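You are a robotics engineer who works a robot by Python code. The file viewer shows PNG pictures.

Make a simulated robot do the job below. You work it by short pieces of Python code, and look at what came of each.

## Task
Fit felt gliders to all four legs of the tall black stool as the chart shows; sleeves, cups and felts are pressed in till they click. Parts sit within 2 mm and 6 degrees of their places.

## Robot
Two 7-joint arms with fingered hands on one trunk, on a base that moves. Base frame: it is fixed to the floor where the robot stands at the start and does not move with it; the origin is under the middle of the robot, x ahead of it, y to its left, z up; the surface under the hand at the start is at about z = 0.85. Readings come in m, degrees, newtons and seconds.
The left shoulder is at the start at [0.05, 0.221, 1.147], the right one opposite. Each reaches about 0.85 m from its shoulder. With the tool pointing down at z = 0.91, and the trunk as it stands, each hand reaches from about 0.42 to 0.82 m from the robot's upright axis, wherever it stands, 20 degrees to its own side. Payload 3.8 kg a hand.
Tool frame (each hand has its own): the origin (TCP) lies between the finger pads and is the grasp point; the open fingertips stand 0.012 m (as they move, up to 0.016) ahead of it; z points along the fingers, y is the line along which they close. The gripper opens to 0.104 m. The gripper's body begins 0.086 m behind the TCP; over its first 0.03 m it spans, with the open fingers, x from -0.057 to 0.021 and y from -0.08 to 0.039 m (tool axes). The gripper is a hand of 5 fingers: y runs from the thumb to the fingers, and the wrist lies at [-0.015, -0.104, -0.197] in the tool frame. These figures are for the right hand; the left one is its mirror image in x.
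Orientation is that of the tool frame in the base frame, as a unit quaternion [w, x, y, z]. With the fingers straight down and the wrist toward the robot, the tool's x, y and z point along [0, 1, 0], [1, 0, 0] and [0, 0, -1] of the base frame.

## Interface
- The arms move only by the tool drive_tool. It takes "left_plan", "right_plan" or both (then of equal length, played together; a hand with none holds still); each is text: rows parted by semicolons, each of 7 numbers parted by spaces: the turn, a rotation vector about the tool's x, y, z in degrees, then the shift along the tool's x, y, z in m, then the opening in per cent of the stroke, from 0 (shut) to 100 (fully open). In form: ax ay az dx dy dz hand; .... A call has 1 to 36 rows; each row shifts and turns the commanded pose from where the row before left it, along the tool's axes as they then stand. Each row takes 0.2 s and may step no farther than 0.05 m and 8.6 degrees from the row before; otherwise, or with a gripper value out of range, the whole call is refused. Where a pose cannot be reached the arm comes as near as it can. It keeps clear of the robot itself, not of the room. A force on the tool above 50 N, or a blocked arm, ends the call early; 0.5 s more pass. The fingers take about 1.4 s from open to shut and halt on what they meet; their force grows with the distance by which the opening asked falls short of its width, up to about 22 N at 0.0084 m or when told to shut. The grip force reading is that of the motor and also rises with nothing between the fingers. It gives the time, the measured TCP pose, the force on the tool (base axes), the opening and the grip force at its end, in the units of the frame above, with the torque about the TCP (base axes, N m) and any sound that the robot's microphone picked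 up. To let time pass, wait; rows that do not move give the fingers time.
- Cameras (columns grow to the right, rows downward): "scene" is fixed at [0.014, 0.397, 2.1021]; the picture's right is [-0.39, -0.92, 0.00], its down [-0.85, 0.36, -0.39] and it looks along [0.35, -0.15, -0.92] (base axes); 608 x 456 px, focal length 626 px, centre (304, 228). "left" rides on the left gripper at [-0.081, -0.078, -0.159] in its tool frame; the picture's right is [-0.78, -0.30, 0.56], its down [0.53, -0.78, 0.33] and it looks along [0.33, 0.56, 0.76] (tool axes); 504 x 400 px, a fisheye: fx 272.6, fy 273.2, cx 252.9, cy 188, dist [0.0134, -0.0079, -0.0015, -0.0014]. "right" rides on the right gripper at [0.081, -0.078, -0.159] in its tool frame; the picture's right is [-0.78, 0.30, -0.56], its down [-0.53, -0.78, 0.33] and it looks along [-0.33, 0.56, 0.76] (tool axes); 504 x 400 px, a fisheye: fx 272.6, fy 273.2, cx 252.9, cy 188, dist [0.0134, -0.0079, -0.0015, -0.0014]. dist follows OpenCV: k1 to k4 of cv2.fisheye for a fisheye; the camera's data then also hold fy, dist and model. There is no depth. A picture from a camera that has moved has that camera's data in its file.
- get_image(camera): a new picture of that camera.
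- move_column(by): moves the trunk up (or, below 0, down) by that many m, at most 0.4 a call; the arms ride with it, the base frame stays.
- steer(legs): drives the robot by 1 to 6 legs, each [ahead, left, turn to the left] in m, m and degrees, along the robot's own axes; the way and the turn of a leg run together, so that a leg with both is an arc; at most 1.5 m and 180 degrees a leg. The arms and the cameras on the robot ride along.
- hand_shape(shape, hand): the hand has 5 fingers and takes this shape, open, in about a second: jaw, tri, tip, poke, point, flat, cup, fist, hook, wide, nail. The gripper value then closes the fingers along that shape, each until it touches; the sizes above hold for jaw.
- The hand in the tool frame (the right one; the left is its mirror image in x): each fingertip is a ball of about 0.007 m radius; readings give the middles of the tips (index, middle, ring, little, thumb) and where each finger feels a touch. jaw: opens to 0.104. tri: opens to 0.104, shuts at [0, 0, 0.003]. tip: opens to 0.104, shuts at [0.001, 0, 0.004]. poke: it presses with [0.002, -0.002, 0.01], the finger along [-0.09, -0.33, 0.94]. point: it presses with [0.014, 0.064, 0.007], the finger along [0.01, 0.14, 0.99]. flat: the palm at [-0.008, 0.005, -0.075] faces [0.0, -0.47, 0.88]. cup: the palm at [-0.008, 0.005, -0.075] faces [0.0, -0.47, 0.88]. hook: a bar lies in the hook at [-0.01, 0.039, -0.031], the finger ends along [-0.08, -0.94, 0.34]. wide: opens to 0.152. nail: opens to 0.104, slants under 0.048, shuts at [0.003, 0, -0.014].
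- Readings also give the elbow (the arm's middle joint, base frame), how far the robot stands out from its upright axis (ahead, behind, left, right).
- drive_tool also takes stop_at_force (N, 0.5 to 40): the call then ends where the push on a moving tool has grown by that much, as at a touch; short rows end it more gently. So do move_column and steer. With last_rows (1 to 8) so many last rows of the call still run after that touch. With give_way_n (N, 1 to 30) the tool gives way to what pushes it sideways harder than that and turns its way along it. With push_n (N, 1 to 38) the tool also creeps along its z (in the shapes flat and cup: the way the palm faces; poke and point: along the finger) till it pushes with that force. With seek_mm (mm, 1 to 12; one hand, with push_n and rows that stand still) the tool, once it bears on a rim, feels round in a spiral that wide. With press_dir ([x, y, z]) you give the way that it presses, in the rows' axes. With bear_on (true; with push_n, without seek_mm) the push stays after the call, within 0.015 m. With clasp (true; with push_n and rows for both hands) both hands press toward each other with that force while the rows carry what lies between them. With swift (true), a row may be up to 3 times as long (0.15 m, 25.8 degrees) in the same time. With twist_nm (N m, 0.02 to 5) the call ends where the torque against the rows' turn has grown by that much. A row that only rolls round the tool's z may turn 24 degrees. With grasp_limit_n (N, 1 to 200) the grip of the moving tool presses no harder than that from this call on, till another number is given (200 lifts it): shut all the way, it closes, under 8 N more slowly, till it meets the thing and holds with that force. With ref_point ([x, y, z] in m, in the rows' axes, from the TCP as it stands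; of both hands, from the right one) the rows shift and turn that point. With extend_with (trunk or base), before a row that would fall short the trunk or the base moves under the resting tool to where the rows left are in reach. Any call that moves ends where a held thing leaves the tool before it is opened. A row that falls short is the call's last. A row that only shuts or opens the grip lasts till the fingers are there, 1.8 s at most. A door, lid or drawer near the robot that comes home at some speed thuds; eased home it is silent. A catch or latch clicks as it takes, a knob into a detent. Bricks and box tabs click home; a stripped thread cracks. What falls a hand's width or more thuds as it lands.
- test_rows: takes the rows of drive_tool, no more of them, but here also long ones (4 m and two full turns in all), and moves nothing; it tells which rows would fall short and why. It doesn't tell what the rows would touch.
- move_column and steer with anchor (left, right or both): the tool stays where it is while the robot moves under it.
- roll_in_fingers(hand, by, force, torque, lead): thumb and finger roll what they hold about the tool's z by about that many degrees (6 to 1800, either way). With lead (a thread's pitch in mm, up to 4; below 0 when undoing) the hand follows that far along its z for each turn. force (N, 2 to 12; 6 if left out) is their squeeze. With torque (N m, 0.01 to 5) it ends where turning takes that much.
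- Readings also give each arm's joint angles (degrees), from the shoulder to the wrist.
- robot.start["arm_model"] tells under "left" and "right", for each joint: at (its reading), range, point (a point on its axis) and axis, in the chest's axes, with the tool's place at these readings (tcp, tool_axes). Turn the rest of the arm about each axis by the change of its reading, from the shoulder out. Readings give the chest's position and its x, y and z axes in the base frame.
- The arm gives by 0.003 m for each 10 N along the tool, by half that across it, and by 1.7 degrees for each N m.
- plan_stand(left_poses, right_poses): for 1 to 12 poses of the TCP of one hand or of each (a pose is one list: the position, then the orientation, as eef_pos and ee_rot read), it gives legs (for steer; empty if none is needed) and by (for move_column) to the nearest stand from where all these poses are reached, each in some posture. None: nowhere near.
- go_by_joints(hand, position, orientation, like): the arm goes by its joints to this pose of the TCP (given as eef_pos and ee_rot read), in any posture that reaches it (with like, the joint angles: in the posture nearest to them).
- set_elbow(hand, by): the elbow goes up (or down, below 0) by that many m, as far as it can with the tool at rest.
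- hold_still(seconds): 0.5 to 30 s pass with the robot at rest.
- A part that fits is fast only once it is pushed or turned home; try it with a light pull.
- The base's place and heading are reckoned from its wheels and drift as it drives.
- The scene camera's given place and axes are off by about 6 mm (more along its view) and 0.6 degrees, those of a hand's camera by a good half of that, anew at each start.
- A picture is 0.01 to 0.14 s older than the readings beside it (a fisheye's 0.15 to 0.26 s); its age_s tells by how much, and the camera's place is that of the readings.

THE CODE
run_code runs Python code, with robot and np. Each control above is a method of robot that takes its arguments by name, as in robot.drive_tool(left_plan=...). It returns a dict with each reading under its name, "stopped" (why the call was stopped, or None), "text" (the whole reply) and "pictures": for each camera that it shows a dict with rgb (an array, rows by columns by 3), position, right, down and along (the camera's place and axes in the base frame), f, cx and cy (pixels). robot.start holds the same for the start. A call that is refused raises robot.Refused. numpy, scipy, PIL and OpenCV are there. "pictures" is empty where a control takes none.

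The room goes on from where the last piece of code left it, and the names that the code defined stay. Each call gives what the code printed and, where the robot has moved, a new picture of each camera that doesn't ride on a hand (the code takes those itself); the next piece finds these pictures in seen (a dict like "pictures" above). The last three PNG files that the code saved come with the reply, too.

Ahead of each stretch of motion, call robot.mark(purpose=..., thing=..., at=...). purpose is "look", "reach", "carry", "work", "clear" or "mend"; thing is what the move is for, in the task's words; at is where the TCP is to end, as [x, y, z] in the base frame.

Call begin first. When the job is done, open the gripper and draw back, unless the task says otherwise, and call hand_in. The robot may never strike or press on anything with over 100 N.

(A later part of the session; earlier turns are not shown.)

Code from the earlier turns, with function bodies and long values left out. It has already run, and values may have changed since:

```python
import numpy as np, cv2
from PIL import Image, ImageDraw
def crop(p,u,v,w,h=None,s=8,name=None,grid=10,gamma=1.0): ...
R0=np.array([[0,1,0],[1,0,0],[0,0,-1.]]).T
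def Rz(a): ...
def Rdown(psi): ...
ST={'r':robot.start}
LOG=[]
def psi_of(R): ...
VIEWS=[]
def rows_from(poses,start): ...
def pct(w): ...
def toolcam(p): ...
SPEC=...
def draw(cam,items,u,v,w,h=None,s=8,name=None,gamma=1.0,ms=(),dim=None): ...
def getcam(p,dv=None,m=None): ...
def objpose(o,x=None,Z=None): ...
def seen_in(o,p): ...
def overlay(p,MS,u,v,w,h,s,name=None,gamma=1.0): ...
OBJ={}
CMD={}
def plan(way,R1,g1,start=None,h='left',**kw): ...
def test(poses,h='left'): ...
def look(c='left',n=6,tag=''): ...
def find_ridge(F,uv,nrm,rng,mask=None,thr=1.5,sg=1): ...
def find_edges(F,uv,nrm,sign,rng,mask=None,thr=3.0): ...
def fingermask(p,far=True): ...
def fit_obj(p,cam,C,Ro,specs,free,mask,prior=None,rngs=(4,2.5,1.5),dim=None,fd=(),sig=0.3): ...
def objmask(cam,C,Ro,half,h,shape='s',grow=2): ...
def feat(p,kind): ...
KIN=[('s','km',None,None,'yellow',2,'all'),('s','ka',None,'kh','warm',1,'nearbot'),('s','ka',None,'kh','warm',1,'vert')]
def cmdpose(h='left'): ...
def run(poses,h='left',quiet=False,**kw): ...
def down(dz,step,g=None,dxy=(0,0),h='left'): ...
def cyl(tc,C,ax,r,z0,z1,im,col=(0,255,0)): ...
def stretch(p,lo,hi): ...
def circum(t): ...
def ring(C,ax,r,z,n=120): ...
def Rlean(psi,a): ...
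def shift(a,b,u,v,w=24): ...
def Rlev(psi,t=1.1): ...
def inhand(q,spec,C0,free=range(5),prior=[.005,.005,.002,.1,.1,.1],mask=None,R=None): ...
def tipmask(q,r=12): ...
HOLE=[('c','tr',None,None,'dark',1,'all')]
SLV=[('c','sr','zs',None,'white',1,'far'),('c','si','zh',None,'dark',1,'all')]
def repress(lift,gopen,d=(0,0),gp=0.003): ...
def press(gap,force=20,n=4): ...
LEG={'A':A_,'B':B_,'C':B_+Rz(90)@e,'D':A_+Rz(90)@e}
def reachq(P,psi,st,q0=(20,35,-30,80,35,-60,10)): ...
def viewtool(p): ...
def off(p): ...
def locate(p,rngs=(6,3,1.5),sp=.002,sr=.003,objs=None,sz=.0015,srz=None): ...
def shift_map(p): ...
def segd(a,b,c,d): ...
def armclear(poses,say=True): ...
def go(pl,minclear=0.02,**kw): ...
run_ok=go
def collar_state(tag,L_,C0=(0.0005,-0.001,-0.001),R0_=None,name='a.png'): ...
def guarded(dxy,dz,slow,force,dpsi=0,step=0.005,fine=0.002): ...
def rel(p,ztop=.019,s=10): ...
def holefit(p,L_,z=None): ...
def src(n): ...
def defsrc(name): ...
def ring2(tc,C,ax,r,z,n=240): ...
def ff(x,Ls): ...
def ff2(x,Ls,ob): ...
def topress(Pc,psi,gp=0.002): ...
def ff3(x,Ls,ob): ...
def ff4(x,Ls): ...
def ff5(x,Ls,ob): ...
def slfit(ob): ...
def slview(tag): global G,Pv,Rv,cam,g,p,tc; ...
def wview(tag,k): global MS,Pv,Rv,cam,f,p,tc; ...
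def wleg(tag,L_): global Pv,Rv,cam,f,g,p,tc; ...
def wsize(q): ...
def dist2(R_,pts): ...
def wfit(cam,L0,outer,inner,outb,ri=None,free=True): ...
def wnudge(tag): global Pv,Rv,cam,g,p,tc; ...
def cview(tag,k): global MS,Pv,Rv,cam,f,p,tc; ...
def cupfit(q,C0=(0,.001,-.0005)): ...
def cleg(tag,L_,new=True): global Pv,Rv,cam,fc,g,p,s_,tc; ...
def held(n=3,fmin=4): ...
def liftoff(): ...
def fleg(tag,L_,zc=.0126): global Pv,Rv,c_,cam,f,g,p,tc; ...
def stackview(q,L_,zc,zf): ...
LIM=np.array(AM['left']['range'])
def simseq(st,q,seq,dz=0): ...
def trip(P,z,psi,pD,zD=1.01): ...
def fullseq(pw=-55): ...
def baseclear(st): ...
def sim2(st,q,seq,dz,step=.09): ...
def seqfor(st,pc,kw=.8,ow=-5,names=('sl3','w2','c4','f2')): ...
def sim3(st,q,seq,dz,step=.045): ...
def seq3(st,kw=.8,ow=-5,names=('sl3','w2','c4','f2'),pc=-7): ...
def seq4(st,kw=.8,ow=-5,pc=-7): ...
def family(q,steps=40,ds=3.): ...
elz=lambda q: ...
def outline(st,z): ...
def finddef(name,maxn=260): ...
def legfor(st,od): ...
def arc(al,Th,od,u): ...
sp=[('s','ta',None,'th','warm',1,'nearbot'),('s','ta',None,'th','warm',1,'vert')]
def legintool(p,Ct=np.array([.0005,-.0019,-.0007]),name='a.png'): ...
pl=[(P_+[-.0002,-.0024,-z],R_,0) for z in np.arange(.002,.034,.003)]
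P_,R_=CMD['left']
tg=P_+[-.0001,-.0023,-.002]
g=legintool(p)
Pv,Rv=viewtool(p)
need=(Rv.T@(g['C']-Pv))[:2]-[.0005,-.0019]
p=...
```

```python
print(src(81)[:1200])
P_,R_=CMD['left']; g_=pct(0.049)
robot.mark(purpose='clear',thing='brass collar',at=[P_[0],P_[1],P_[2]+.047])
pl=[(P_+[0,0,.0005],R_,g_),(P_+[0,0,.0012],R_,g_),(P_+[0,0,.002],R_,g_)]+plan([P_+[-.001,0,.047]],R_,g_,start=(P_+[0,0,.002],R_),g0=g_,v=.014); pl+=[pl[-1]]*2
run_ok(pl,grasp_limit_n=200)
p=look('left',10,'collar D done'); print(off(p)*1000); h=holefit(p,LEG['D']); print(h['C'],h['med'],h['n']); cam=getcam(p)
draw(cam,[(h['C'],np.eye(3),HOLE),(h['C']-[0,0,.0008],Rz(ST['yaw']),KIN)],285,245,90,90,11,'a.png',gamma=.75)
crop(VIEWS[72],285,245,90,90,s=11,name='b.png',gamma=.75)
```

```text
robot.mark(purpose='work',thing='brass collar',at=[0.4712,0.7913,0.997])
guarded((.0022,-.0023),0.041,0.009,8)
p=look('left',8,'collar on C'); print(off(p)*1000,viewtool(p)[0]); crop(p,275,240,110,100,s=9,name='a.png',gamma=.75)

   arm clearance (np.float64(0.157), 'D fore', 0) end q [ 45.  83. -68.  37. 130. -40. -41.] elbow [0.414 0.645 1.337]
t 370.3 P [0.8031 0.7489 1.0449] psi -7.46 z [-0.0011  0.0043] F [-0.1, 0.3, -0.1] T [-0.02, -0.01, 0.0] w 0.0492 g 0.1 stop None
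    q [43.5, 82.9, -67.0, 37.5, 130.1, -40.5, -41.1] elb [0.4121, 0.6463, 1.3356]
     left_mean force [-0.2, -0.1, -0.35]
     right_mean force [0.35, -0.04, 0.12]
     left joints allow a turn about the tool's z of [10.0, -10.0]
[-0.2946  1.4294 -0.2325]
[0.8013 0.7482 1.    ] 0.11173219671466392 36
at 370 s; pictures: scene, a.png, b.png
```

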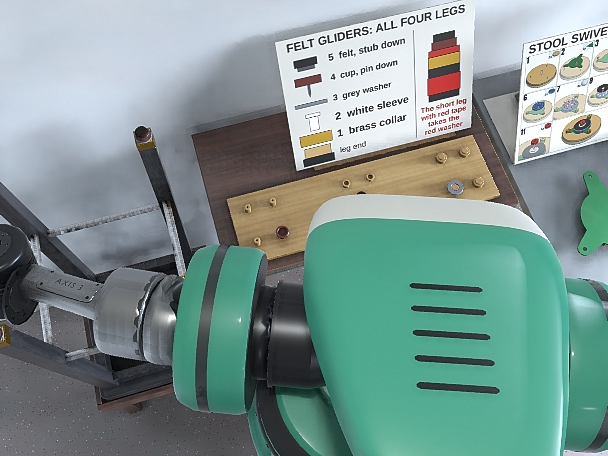

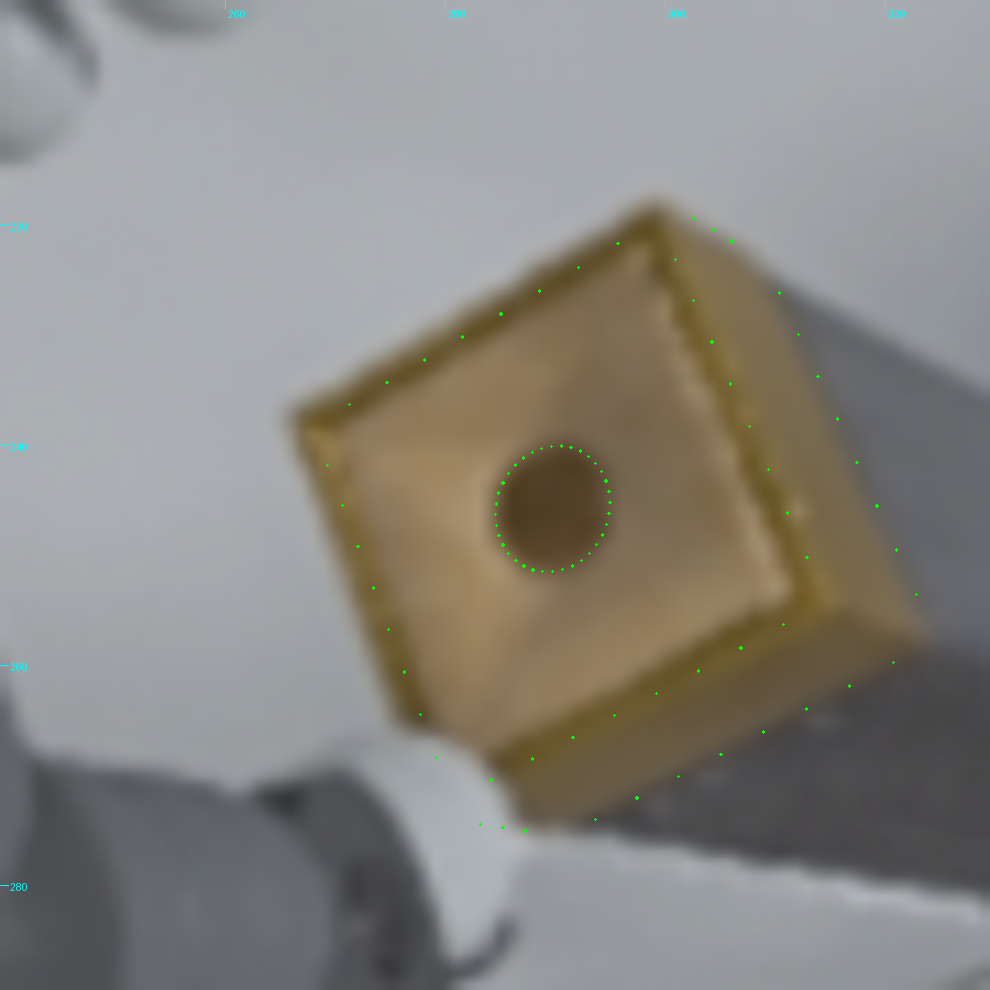

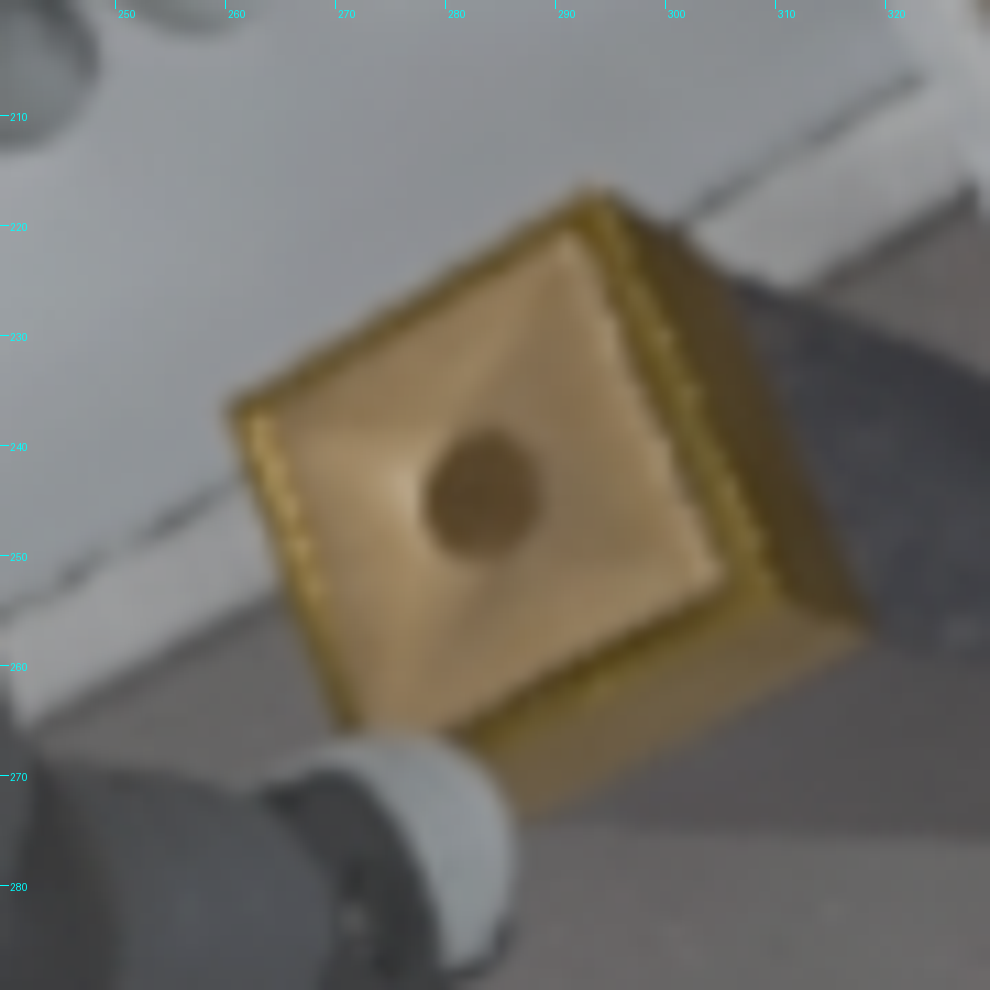

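```python
LEG['D']=np.array([0.8012,0.748,1.0]); print(SLV); print([(i,v['tag']) for i,v in enumerate(VIEWS) if 12<=i<=27 or 73<=i<=108])
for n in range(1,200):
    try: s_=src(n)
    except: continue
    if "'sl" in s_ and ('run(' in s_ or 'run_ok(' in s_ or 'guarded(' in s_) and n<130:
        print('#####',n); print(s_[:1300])
```

```text
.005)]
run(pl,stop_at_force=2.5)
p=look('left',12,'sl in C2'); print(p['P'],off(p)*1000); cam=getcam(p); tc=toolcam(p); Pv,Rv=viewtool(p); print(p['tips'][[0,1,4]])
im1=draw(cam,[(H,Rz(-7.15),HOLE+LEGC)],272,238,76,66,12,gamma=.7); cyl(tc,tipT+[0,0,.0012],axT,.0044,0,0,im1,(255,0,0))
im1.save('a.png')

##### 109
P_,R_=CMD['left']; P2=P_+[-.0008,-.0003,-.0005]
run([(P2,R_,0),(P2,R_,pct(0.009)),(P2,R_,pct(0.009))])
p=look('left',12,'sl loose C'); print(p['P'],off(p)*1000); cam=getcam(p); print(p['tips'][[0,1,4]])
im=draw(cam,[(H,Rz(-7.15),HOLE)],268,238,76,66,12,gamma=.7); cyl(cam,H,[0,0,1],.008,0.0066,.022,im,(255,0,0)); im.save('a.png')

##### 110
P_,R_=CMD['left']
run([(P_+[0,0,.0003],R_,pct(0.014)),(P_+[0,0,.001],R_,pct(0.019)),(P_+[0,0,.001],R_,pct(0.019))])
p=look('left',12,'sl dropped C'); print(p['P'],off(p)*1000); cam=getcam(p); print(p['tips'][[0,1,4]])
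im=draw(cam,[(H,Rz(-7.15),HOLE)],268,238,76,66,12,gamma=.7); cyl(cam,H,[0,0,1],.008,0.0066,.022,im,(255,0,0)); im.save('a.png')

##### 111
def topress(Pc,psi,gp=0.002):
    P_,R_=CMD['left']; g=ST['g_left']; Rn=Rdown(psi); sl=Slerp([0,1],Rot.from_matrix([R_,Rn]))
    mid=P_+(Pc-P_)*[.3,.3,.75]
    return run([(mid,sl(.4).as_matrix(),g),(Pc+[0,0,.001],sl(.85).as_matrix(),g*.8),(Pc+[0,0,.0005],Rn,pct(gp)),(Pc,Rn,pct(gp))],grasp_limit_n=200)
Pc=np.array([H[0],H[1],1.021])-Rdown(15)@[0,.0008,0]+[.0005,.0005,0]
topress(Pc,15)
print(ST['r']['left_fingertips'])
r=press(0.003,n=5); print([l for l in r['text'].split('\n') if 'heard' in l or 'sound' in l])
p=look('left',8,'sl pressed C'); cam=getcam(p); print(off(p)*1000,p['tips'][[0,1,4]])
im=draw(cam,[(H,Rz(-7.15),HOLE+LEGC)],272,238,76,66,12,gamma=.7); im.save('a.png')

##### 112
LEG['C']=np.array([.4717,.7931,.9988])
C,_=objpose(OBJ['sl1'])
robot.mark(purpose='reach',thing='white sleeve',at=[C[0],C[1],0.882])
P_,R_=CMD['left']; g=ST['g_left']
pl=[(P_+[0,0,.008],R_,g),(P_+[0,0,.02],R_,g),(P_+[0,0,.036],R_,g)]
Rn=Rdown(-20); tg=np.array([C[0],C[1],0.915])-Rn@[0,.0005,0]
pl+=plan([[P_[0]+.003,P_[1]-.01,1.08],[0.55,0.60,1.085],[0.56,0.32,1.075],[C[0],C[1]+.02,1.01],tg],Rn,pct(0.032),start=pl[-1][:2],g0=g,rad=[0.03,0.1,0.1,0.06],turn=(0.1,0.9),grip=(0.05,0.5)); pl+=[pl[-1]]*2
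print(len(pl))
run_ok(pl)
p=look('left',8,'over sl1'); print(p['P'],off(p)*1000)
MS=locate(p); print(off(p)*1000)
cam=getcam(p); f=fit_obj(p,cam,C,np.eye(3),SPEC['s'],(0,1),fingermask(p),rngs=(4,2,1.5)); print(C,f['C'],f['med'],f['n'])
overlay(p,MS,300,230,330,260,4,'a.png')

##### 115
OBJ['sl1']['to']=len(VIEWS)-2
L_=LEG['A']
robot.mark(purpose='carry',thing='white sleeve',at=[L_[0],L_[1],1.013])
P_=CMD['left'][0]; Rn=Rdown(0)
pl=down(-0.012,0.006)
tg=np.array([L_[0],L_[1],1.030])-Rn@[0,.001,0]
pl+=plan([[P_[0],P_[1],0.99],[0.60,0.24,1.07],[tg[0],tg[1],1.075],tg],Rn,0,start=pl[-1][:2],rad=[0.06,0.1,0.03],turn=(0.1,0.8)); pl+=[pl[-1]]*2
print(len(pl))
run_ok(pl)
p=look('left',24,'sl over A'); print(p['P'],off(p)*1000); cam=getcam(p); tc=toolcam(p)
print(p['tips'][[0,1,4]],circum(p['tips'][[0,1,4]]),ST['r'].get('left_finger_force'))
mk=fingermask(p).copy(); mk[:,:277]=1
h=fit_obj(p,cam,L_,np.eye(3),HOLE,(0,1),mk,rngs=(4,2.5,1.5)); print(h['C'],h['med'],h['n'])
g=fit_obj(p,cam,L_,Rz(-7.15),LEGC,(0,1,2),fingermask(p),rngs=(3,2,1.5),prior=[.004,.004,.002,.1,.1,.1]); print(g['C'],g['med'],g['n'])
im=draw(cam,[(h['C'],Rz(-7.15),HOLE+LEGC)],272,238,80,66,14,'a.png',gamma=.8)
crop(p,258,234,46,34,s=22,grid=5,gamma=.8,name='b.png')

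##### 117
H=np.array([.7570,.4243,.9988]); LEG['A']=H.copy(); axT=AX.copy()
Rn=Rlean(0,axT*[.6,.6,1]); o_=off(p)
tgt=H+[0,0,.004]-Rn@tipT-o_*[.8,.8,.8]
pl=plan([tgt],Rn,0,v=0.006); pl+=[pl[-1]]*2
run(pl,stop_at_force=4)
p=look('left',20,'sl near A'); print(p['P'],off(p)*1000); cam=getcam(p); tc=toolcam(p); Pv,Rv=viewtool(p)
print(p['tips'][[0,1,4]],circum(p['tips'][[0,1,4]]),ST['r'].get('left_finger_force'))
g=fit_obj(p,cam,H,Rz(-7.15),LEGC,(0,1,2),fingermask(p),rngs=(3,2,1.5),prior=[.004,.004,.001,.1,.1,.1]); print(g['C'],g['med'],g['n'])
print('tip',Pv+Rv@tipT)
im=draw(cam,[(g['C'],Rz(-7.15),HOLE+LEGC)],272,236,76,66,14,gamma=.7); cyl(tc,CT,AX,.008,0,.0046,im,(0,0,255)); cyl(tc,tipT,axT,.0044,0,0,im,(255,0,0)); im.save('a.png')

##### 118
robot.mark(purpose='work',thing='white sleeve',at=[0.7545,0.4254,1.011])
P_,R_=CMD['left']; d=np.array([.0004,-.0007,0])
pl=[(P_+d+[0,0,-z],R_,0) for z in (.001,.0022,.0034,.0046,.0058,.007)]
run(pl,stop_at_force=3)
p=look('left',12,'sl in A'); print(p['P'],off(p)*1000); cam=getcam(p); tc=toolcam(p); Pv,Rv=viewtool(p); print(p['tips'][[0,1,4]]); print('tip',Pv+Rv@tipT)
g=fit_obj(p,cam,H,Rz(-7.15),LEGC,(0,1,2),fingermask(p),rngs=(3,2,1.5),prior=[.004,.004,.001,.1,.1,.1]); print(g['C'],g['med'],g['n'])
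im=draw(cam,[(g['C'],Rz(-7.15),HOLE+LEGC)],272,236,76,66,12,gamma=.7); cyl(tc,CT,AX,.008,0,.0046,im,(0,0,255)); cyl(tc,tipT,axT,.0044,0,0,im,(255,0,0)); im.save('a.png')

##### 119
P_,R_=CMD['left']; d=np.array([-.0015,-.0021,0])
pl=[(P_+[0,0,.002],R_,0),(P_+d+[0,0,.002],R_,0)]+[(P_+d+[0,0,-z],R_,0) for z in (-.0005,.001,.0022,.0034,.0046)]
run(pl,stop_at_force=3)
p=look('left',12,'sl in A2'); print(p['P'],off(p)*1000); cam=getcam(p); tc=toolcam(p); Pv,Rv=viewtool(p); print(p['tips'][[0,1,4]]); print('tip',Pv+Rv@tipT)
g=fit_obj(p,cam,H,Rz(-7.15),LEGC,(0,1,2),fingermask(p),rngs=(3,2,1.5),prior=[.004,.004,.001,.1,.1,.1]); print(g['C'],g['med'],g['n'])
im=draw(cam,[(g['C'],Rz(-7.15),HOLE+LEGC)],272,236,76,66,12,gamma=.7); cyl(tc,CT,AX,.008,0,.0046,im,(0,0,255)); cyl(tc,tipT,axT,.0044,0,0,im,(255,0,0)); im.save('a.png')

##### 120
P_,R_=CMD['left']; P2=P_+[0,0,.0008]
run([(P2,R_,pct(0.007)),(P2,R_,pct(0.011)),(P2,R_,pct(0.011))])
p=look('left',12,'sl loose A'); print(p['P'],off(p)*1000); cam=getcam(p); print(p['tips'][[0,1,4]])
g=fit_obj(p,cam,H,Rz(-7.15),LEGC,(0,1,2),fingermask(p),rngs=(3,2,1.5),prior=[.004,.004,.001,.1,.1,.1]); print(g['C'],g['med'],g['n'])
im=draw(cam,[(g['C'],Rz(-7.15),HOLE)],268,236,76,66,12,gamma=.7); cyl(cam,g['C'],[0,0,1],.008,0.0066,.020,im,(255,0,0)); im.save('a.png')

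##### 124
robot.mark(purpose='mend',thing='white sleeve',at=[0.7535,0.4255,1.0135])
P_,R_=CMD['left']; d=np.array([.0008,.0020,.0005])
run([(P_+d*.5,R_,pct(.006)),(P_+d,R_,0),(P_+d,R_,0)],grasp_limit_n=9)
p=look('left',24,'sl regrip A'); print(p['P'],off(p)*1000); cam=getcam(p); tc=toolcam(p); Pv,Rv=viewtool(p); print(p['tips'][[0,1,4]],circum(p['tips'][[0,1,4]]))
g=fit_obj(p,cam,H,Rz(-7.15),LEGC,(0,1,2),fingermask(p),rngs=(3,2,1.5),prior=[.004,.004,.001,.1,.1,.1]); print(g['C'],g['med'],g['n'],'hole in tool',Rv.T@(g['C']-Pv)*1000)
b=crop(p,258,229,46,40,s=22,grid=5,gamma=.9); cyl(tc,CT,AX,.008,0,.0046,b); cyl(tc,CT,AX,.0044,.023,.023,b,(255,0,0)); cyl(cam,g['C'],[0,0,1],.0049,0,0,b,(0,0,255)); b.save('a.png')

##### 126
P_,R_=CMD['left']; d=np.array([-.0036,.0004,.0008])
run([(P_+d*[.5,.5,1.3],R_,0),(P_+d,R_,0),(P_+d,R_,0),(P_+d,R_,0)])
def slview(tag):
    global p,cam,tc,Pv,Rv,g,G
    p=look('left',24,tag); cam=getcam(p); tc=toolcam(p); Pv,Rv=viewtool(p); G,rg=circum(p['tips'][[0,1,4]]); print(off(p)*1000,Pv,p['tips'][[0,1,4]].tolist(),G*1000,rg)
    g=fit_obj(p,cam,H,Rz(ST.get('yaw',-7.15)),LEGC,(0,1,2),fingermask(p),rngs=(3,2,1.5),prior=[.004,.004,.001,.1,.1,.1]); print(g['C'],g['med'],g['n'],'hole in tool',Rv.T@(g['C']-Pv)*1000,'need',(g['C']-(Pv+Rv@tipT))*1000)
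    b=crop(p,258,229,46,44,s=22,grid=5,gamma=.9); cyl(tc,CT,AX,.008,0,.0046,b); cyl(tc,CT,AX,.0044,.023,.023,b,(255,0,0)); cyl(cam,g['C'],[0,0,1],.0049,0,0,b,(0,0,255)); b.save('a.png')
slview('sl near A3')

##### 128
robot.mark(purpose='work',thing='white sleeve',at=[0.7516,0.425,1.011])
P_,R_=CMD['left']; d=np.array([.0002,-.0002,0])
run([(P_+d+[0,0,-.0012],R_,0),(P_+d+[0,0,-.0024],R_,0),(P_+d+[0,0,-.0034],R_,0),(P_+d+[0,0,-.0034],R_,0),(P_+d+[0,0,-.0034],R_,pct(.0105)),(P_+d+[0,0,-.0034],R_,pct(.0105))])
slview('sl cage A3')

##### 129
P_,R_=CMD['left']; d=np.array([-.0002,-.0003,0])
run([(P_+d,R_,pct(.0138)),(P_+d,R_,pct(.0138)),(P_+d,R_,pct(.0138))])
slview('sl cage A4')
at 370 s; pictures: none, as the robot has not moved
```

```python
ids=[i for i,v in enumerate(VIEWS) if v['cam']=='left' and ('sl' in v['tag'])]
print([(i,VIEWS[i]['tag'],round(float(VIEWS[i]['w'])*1000,1),round(float(viewtool(VIEWS[i])[0][2]),4)) for i in ids])
ims=[]
for i in ids[:35]:
    im=crop(VIEWS[i],263,234,66,60,s=4,grid=0,gamma=.8); ImageDraw.Draw(im).text((3,3),'%d %s'%(i,VIEWS[i]['tag']),fill=(255,255,0)); ims.append(im)
W=Image.new('RGB',(264*7,240*5))
for k,im in enumerate(ims): W.paste(im,(264*(k%7),240*(k//7)))
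W.save('a.png')
```

```text
[(15, 'over sl2', 30.9, 0.9261), (16, 'at sl2', 30.9, 0.8861), (17, 'grip sl2', 7.3, 0.8854), (18, 'sl over B', 1.9, 1.0311), (19, 'sl near B', 1.9, 1.0165), (20, 'sl in B', 3.1, 1.0091), (21, 'sl loose B', 7.0, 1.0089), (22, 'sl loose B', 20.1, 1.0093), (25, 'sleeve done B', 25.6, 1.0437), (73, 'over sl4', 32.7, 0.9146), (74, 'at sl4', 29.6, 0.8871), (75, 'grip sl4', 7.5, 0.8897), (76, 'grip2 sl4', 8.6, 0.8856), (77, 'grip3 sl4', 7.4, 0.8876), (78, 'sl over C', 5.6, 1.0356), (79, 'sl over C b', 5.6, 1.0356), (80, 'sl near C', 5.6, 1.0223), (81, 'sl in C', 5.2, 1.0136), (82, 'sl rim C', 5.2, 1.0136), (83, 'sl near C2', 2.5, 1.0138), (84, 'sl in C2', 1.6, 1.012), (85, 'sl loose C', 9.6, 1.0119), (86, 'sl dropped C', 19.5, 1.0131), (87, 'sl pressed C', 0.1, 1.0145), (88, 'over sl1', 33.3, 0.9127), (89, 'at sl1', 27.0, 0.8823), (90, 'grip sl1', 6.6, 0.8841), (91, 'sl over A', 3.2, 1.0288), (92, 'sl near A', 1.7, 1.0154), (93, 'sl in A', 1.0, 1.0138), (94, 'sl in A2', 2.6, 1.0112), (95, 'sl loose A', 12.1, 1.0112), (96, 'sl lean A', 12.1, 1.0112), (97, 'sl regrip A', 7.5, 1.0114), (98, 'sl near A3', 6.3, 1.0132), (99, 'sl cage A3', 10.3, 1.0121), (100, 'sl cage A4', 14.4, 1.0119), (102, 'sl cage A4b', 14.4, 1.0119), (103, 'sl cage A5', 11.9, 1.0106), (104, 'sl cage A6', 16.2, 1.0106), (105, 'sl cage A7', 18.7, 1.0107), (106, 'sl dropped A', 27.8, 1.0216), (107, 'sl pressed A', 2.3, 1.0121)]
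at 370 s; pictures: a.png
```

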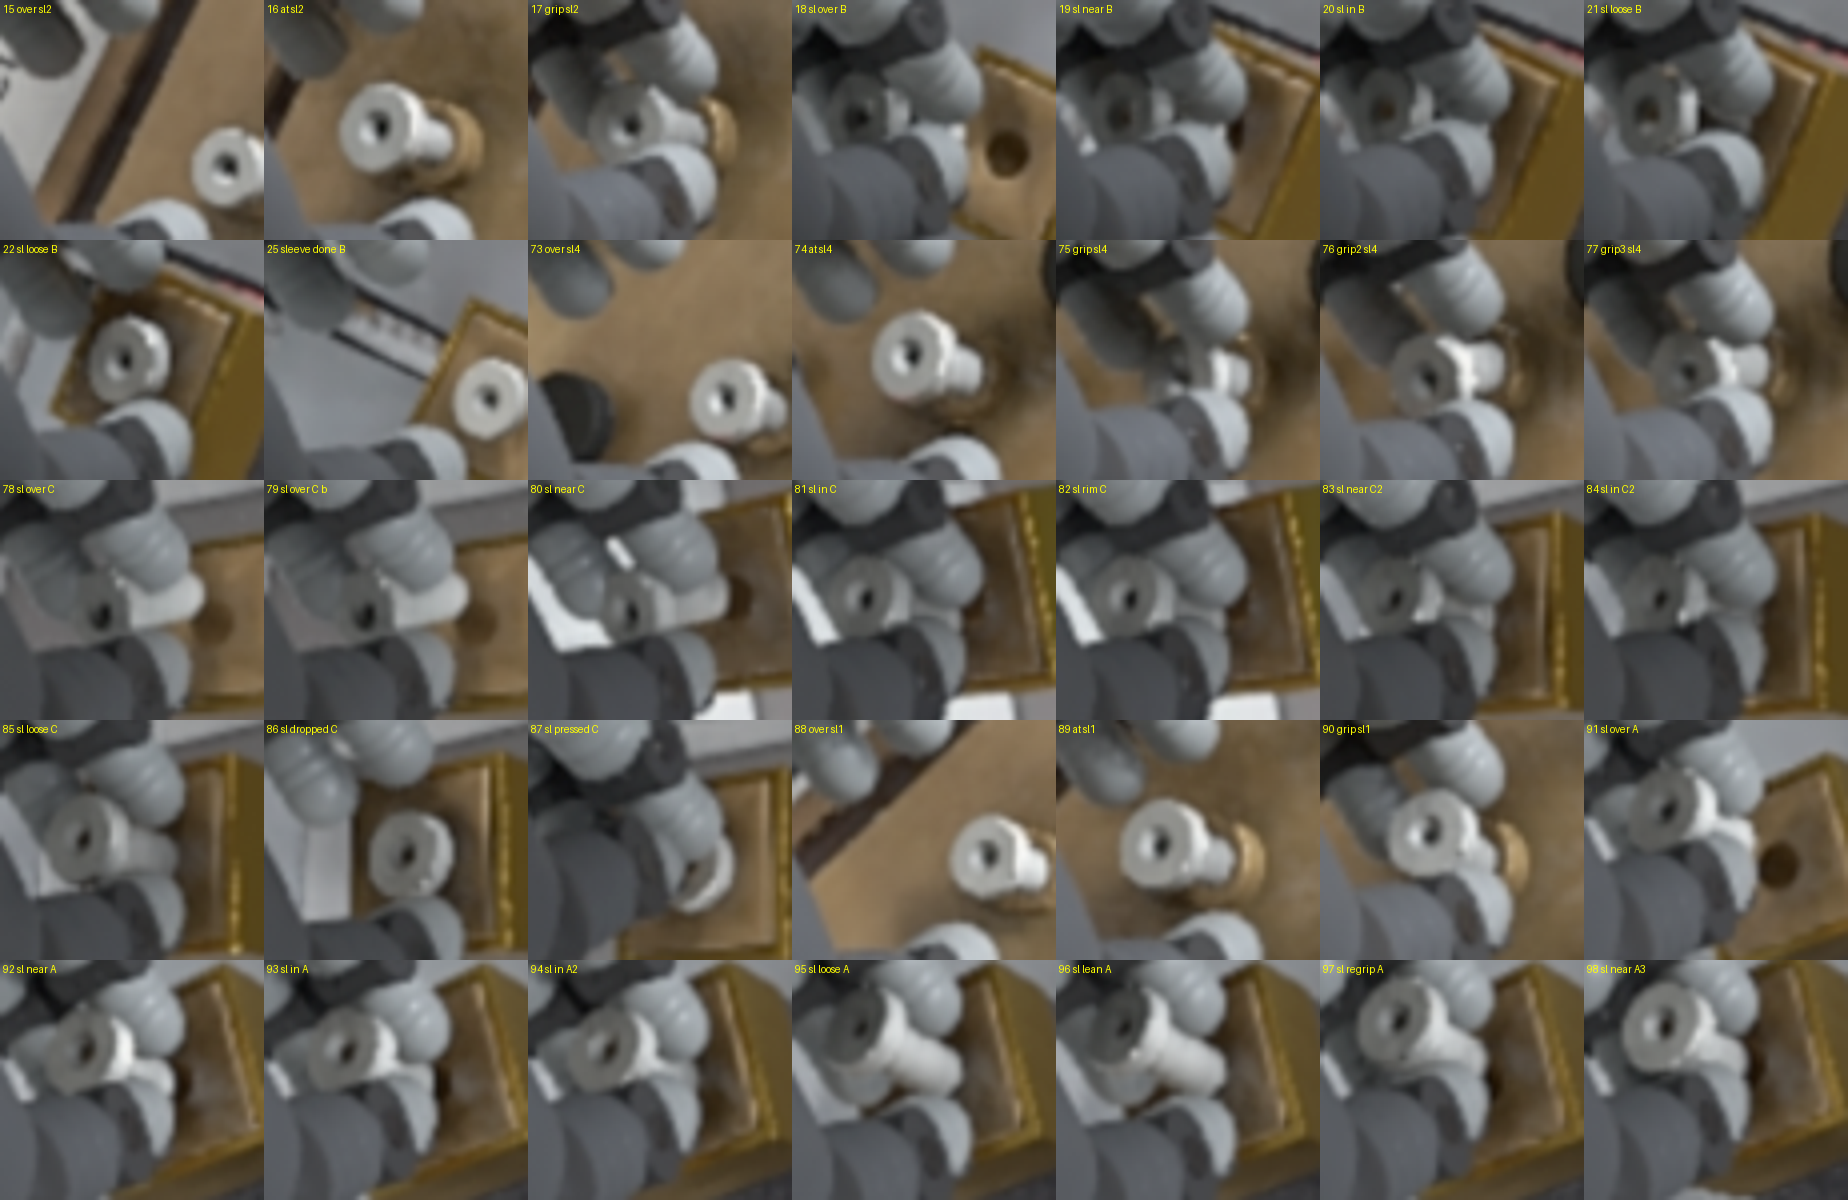

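```python
for r_ in LOG:
    w=r_.get('left_width'); t=r_.get('left_touch')
    if w is not None and w<0.0095 and t and r_['time_s']<260:
        tp=np.array(r_['left_fingertips'])[[0,1,4]]*1000
        print('%.1f'%r_['time_s'],'z %.4f'%r_['left_eef_pos'][2],'w %.1f'%(w*1000),'F',r_['left_finger_force'],'tips',tp.round(1).tolist(),'touch',[None if x is None else (np.array(x)*1000).round(1).tolist() for x in (t[0],t[1],t[4])])
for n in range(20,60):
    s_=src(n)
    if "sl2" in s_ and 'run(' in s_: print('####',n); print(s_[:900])
print(SLV)
```

```text
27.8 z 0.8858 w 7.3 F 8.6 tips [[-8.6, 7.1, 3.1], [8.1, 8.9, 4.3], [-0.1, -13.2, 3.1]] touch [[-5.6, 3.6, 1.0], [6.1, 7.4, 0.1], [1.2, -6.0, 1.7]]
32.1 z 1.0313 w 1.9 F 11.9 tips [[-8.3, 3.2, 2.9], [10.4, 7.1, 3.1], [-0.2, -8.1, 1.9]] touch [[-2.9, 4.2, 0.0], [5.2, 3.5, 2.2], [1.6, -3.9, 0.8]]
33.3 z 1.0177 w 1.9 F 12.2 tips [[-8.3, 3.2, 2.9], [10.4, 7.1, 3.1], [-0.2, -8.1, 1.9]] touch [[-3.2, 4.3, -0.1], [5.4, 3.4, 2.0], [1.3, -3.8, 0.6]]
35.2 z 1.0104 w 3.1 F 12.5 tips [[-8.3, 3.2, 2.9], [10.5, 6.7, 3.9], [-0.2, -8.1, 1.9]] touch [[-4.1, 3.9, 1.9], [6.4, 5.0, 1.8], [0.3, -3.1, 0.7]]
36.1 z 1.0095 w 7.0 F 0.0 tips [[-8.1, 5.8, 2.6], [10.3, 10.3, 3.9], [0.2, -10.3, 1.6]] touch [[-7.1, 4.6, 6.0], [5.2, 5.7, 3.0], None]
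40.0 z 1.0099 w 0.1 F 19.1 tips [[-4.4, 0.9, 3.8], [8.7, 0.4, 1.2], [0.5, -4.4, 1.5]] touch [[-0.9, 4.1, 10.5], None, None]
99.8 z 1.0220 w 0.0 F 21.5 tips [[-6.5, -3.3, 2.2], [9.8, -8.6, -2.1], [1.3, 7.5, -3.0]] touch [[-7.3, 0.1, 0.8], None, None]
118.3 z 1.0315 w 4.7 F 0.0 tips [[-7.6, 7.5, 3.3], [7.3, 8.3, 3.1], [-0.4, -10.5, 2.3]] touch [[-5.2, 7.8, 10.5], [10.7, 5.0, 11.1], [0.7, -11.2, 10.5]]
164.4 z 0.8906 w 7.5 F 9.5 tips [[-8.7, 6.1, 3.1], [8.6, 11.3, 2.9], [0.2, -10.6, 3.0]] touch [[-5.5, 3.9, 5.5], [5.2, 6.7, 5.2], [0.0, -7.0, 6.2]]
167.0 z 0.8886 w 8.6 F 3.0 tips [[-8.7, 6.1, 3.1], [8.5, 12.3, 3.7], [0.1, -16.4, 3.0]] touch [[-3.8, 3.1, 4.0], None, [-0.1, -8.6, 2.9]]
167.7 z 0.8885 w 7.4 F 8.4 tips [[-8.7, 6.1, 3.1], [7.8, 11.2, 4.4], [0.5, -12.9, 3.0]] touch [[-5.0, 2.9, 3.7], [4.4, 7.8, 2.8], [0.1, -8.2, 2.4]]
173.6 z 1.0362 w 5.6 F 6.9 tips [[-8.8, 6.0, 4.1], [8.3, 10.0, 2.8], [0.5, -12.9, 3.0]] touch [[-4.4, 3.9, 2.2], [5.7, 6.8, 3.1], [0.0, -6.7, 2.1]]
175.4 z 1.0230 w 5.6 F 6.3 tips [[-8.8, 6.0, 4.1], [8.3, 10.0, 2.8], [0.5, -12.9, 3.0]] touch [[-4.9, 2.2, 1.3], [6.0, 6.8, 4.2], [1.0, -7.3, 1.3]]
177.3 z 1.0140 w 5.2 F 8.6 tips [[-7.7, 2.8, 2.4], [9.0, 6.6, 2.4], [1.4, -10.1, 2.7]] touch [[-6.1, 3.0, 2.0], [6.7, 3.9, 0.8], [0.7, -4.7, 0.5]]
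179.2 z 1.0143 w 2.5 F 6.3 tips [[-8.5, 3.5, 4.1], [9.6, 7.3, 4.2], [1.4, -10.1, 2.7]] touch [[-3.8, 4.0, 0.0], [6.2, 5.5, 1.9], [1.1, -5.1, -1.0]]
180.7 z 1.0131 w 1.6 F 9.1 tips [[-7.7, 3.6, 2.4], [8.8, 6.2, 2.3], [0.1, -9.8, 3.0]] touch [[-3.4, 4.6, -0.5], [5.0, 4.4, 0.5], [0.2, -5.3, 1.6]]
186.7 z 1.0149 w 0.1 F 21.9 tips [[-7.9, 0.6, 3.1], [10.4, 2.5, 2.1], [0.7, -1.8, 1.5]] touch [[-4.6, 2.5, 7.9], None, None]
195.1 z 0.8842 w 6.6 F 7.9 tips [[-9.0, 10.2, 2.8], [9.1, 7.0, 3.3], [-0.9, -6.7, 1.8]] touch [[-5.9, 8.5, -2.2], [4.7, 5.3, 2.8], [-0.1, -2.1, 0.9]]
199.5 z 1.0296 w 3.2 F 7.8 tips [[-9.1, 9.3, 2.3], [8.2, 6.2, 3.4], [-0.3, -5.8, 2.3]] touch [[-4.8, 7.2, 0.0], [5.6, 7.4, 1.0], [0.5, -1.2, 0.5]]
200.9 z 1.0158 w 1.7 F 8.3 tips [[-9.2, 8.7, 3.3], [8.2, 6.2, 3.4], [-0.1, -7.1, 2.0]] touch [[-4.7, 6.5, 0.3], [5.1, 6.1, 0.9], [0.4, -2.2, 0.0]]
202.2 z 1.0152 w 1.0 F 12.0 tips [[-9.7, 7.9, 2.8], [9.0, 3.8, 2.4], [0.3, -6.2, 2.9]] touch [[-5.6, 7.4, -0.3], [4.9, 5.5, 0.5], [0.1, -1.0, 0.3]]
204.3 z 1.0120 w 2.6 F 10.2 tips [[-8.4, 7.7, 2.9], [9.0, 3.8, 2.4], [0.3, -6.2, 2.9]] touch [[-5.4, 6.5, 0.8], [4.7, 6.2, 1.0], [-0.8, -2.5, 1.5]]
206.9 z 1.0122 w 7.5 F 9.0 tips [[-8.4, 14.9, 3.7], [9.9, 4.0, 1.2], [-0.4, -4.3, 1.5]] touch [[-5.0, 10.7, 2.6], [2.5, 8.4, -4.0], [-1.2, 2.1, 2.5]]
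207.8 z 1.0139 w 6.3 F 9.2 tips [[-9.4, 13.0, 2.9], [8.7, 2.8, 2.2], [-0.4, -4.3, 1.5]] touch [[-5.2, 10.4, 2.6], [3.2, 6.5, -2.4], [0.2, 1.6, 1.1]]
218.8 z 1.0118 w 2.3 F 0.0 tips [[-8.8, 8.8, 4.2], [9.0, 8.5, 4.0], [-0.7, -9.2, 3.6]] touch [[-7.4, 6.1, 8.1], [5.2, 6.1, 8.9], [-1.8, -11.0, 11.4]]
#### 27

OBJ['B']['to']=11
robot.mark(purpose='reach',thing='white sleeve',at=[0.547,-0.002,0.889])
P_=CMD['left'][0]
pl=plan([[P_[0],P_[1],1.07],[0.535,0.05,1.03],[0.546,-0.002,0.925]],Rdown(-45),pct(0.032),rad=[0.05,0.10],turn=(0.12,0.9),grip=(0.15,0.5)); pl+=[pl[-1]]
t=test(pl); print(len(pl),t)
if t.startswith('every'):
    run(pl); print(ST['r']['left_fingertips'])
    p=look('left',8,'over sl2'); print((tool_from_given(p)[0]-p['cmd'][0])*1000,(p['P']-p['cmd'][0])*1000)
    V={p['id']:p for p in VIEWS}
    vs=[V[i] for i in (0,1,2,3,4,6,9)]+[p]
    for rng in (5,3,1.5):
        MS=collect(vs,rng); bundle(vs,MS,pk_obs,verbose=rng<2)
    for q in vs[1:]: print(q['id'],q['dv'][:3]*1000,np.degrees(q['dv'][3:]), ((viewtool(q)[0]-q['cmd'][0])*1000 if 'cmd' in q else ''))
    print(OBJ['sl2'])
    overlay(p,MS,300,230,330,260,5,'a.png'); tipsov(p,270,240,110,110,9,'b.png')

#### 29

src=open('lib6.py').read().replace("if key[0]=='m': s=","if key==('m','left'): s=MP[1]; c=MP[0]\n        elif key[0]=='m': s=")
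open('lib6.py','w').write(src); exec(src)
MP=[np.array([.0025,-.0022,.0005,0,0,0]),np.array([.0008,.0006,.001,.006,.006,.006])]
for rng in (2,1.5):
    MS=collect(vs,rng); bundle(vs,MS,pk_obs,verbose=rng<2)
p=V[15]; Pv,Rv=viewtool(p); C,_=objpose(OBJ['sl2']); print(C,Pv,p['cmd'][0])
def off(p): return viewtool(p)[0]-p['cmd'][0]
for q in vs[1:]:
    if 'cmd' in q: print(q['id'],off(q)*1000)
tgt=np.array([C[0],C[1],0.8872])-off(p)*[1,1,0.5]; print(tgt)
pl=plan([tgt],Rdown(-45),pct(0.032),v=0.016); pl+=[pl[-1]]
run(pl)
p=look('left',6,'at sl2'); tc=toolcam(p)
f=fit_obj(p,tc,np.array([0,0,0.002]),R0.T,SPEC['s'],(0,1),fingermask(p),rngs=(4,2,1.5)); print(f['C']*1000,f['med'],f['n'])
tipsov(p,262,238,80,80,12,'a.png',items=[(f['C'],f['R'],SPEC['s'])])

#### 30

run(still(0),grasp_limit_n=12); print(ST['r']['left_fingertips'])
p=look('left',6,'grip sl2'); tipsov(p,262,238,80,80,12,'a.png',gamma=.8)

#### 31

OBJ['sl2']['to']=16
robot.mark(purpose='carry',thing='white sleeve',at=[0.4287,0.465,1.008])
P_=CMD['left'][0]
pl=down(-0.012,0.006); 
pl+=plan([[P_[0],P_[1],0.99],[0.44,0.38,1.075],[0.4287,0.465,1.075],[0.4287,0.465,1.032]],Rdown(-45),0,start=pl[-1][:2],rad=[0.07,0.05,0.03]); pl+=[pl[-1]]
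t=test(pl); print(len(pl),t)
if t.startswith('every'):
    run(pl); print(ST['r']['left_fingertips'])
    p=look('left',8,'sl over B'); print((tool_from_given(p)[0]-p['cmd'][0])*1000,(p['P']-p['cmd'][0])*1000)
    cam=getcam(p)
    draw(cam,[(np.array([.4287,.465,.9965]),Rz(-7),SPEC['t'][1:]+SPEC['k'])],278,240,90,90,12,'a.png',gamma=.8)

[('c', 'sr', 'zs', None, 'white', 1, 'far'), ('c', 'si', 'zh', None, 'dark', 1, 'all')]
at 370 s; pictures: none, as the robot has not moved
```

```python
q=VIEWS[16]; f=fit_obj(q,toolcam(q),np.array([0,0,0.0]),R0.T,SPEC['s'],(0,1),fingermask(q),rngs=(4,2,1.5)); print('B ref in tool',f['C']*1000,f['med'],q['tips'][[0,1,4]],SPEC['s'])
C,_=objpose(OBJ['sl3']); print(C)
robot.mark(purpose='reach',thing='white sleeve',at=[C[0],C[1],0.886])
P_,R_=CMD['left']; Rn=Rdown(-50); tg=np.array([C[0],C[1],0.915])-Rn@[0,.0005,0]
pl=plan([[P_[0]-.01,P_[1]-.015,1.075],[0.69,0.55,1.085],[0.58,0.30,1.07],[C[0]+.004,C[1]+.015,0.99],tg],Rn,pct(0.032),rad=[0.025,0.1,0.1,0.06],turn=(0.15,0.9),grip=(0.05,0.5)); pl+=[pl[-1]]*2
print(len(pl))
run_ok(pl)
p=look('left',10,'over sl3'); MS=locate(p,rngs=(4,2,1.5)); print(off(p)*1000)
cam=getcam(p); Pv,Rv=viewtool(p); f=fit_obj(p,cam,C,np.eye(3),SPEC['s'],(0,1),fingermask(p),rngs=(4,2,1.5)); print(C,f['C'],f['med'],f['n'],'in tool',Rv.T@(f['C']-Pv)*1000)
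overlay(p,MS,330,220,330,300,4,'a.png')
```

```text
B ref in tool [ 0.9033 -0.0378  0.    ] 0.3058158745082933 [[-0.0095  0.0228  0.0043]
 [ 0.0092  0.0248  0.0041]
 [ 0.0002 -0.024   0.0034]] [('c', 'sr', None, 'sh', 'white', 1, 'far'), ('c', 'si', None, None, 'dark', 1, 'all')]
[0.4733 0.0619 0.8862]
24
   arm clearance (np.float64(0.065), 'B elbow', 23) end q [ 30.  34. -69. 106.  12. -60.  52.] elbow [0.417 0.478 1.159]
t 375.2 P [0.473  0.06   0.9147] psi -50.12 z [-0.0031 -0.0032] F [0.7, 0.8, -0.3] T [-0.01, 0.0, -0.01] w 0.0338 g 0.0 stop None
    q [32.5, 35.2, -71.7, 105.5, 12.6, -59.5, 54.2] elb [0.4246, 0.475, 1.1665]
     left_mean force [0.3, -0.39, 0.0]
     right_mean force [-0.2, 0.39, -0.29]
     left joints allow a turn about the tool's z of [200.0, -100.0]
   locate dv [-0.04  0.32 -1.34] [ 0.08 -0.   -0.03] med px 0.20 ['sl3', 'w2']
[-0.3016 -1.5466 -2.2478]
[0.4733 0.0619 0.8862] [0.4732 0.062  0.8862] 0.3943378607343272 50 in tool [ 1.3483 -0.5175 26.5598]
at 375 s; pictures: scene, a.png
```

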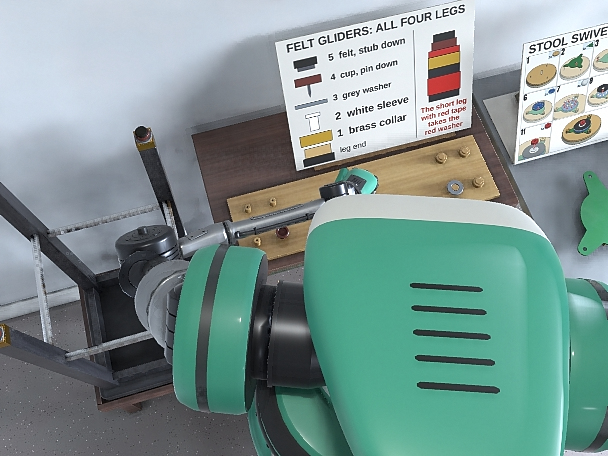

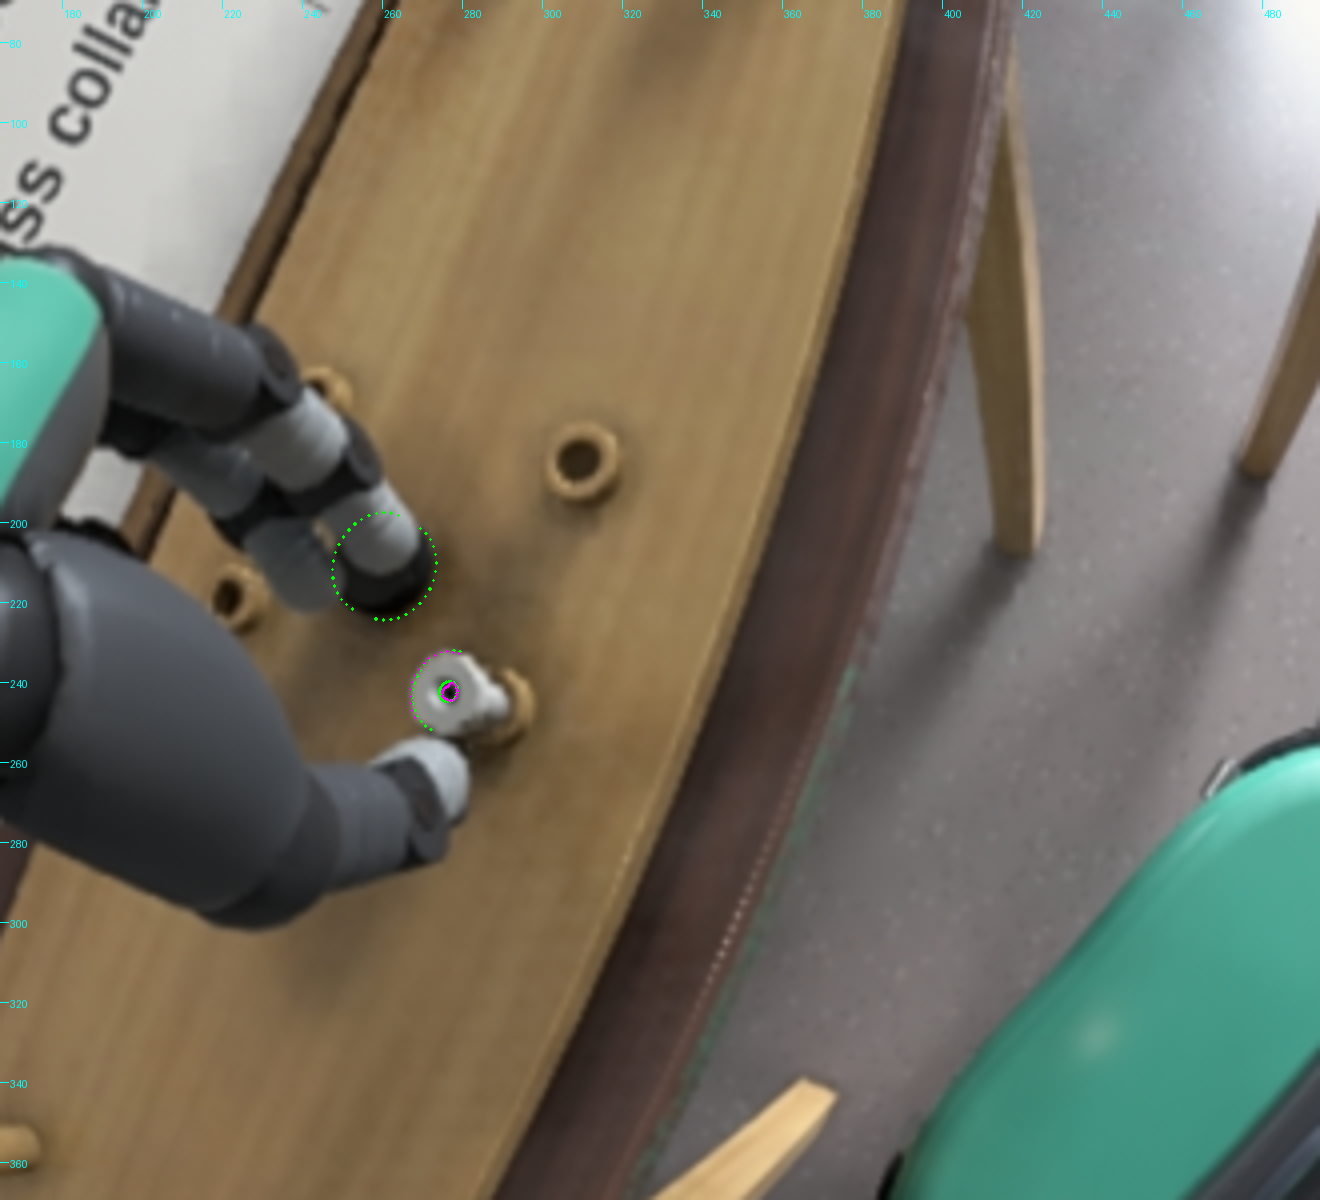

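```python
P_,R_=CMD['left']; tg=P_+R_@[.0004,-.0005,0]; tg[2]=P_[2]-0.0268
pl=plan([tg],R_,pct(0.029),v=0.012); pl+=[pl[-1]]*2
run_ok(pl,minclear=0.03) if 'minclear' in run_ok.__code__.co_varnames else run_ok(pl)
p=look('left',12,'at sl3'); MS=locate(p,rngs=(3,2,1.5)); print(off(p)*1000); Pv,Rv=viewtool(p); cam=getcam(p)
f=fit_obj(p,cam,C,np.eye(3),SPEC['s'],(0,1),fingermask(p),rngs=(4,2,1.5)); print(f['C'],f['med'],f['n'],'in tool',Rv.T@(f['C']-Pv)*1000,p['tips'][[0,1,4]])
W=Image.new('RGB',(1584,720)); W.paste(crop(p,263,234,66,60,s=12,grid=5,gamma=.8),(0,0)); W.paste(crop(VIEWS[16],263,234,66,60,s=12,grid=5,gamma=.8),(792,0)); W.save('a.png')
```

```text
arm clearance (np.float64(0.065), 'B elbow', 5) end q [ 31.  34. -73. 101.  10. -56.  55.] elbow [0.418 0.474 1.159]
t 376.5 P [0.4727 0.0631 0.8879] psi -50.01 z [-0.0031 -0.0032] F [0.7, -1.0, 0.5] T [0.02, 0.01, 0.03] w 0.0315 g 0.0 stop None
    q [30.8, 33.9, -72.3, 101.4, 10.3, -56.1, 54.7] elb [0.4192, 0.4745, 1.159]
     left_mean force [0.3, -0.12, 0.35]
     right_mean force [-0.17, -0.05, -0.1]
     left joints allow a turn about the tool's z of [200.0, -110.0]
   locate dv [ 0.85 -0.34 -1.02] [0.03 0.   0.06] med px 0.25 ['sl3', 'w2']
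[-0.1171 -0.4065 -1.0002]
[0.4733 0.062  0.8862] 0.4430286910907498 55 in tool [0.0383 0.6938 1.0109] [[-0.0088  0.0216  0.0041]
 [ 0.0083  0.0219  0.0037]
 [ 0.0003 -0.022   0.0024]]
at 377 s; pictures: scene, a.png
```

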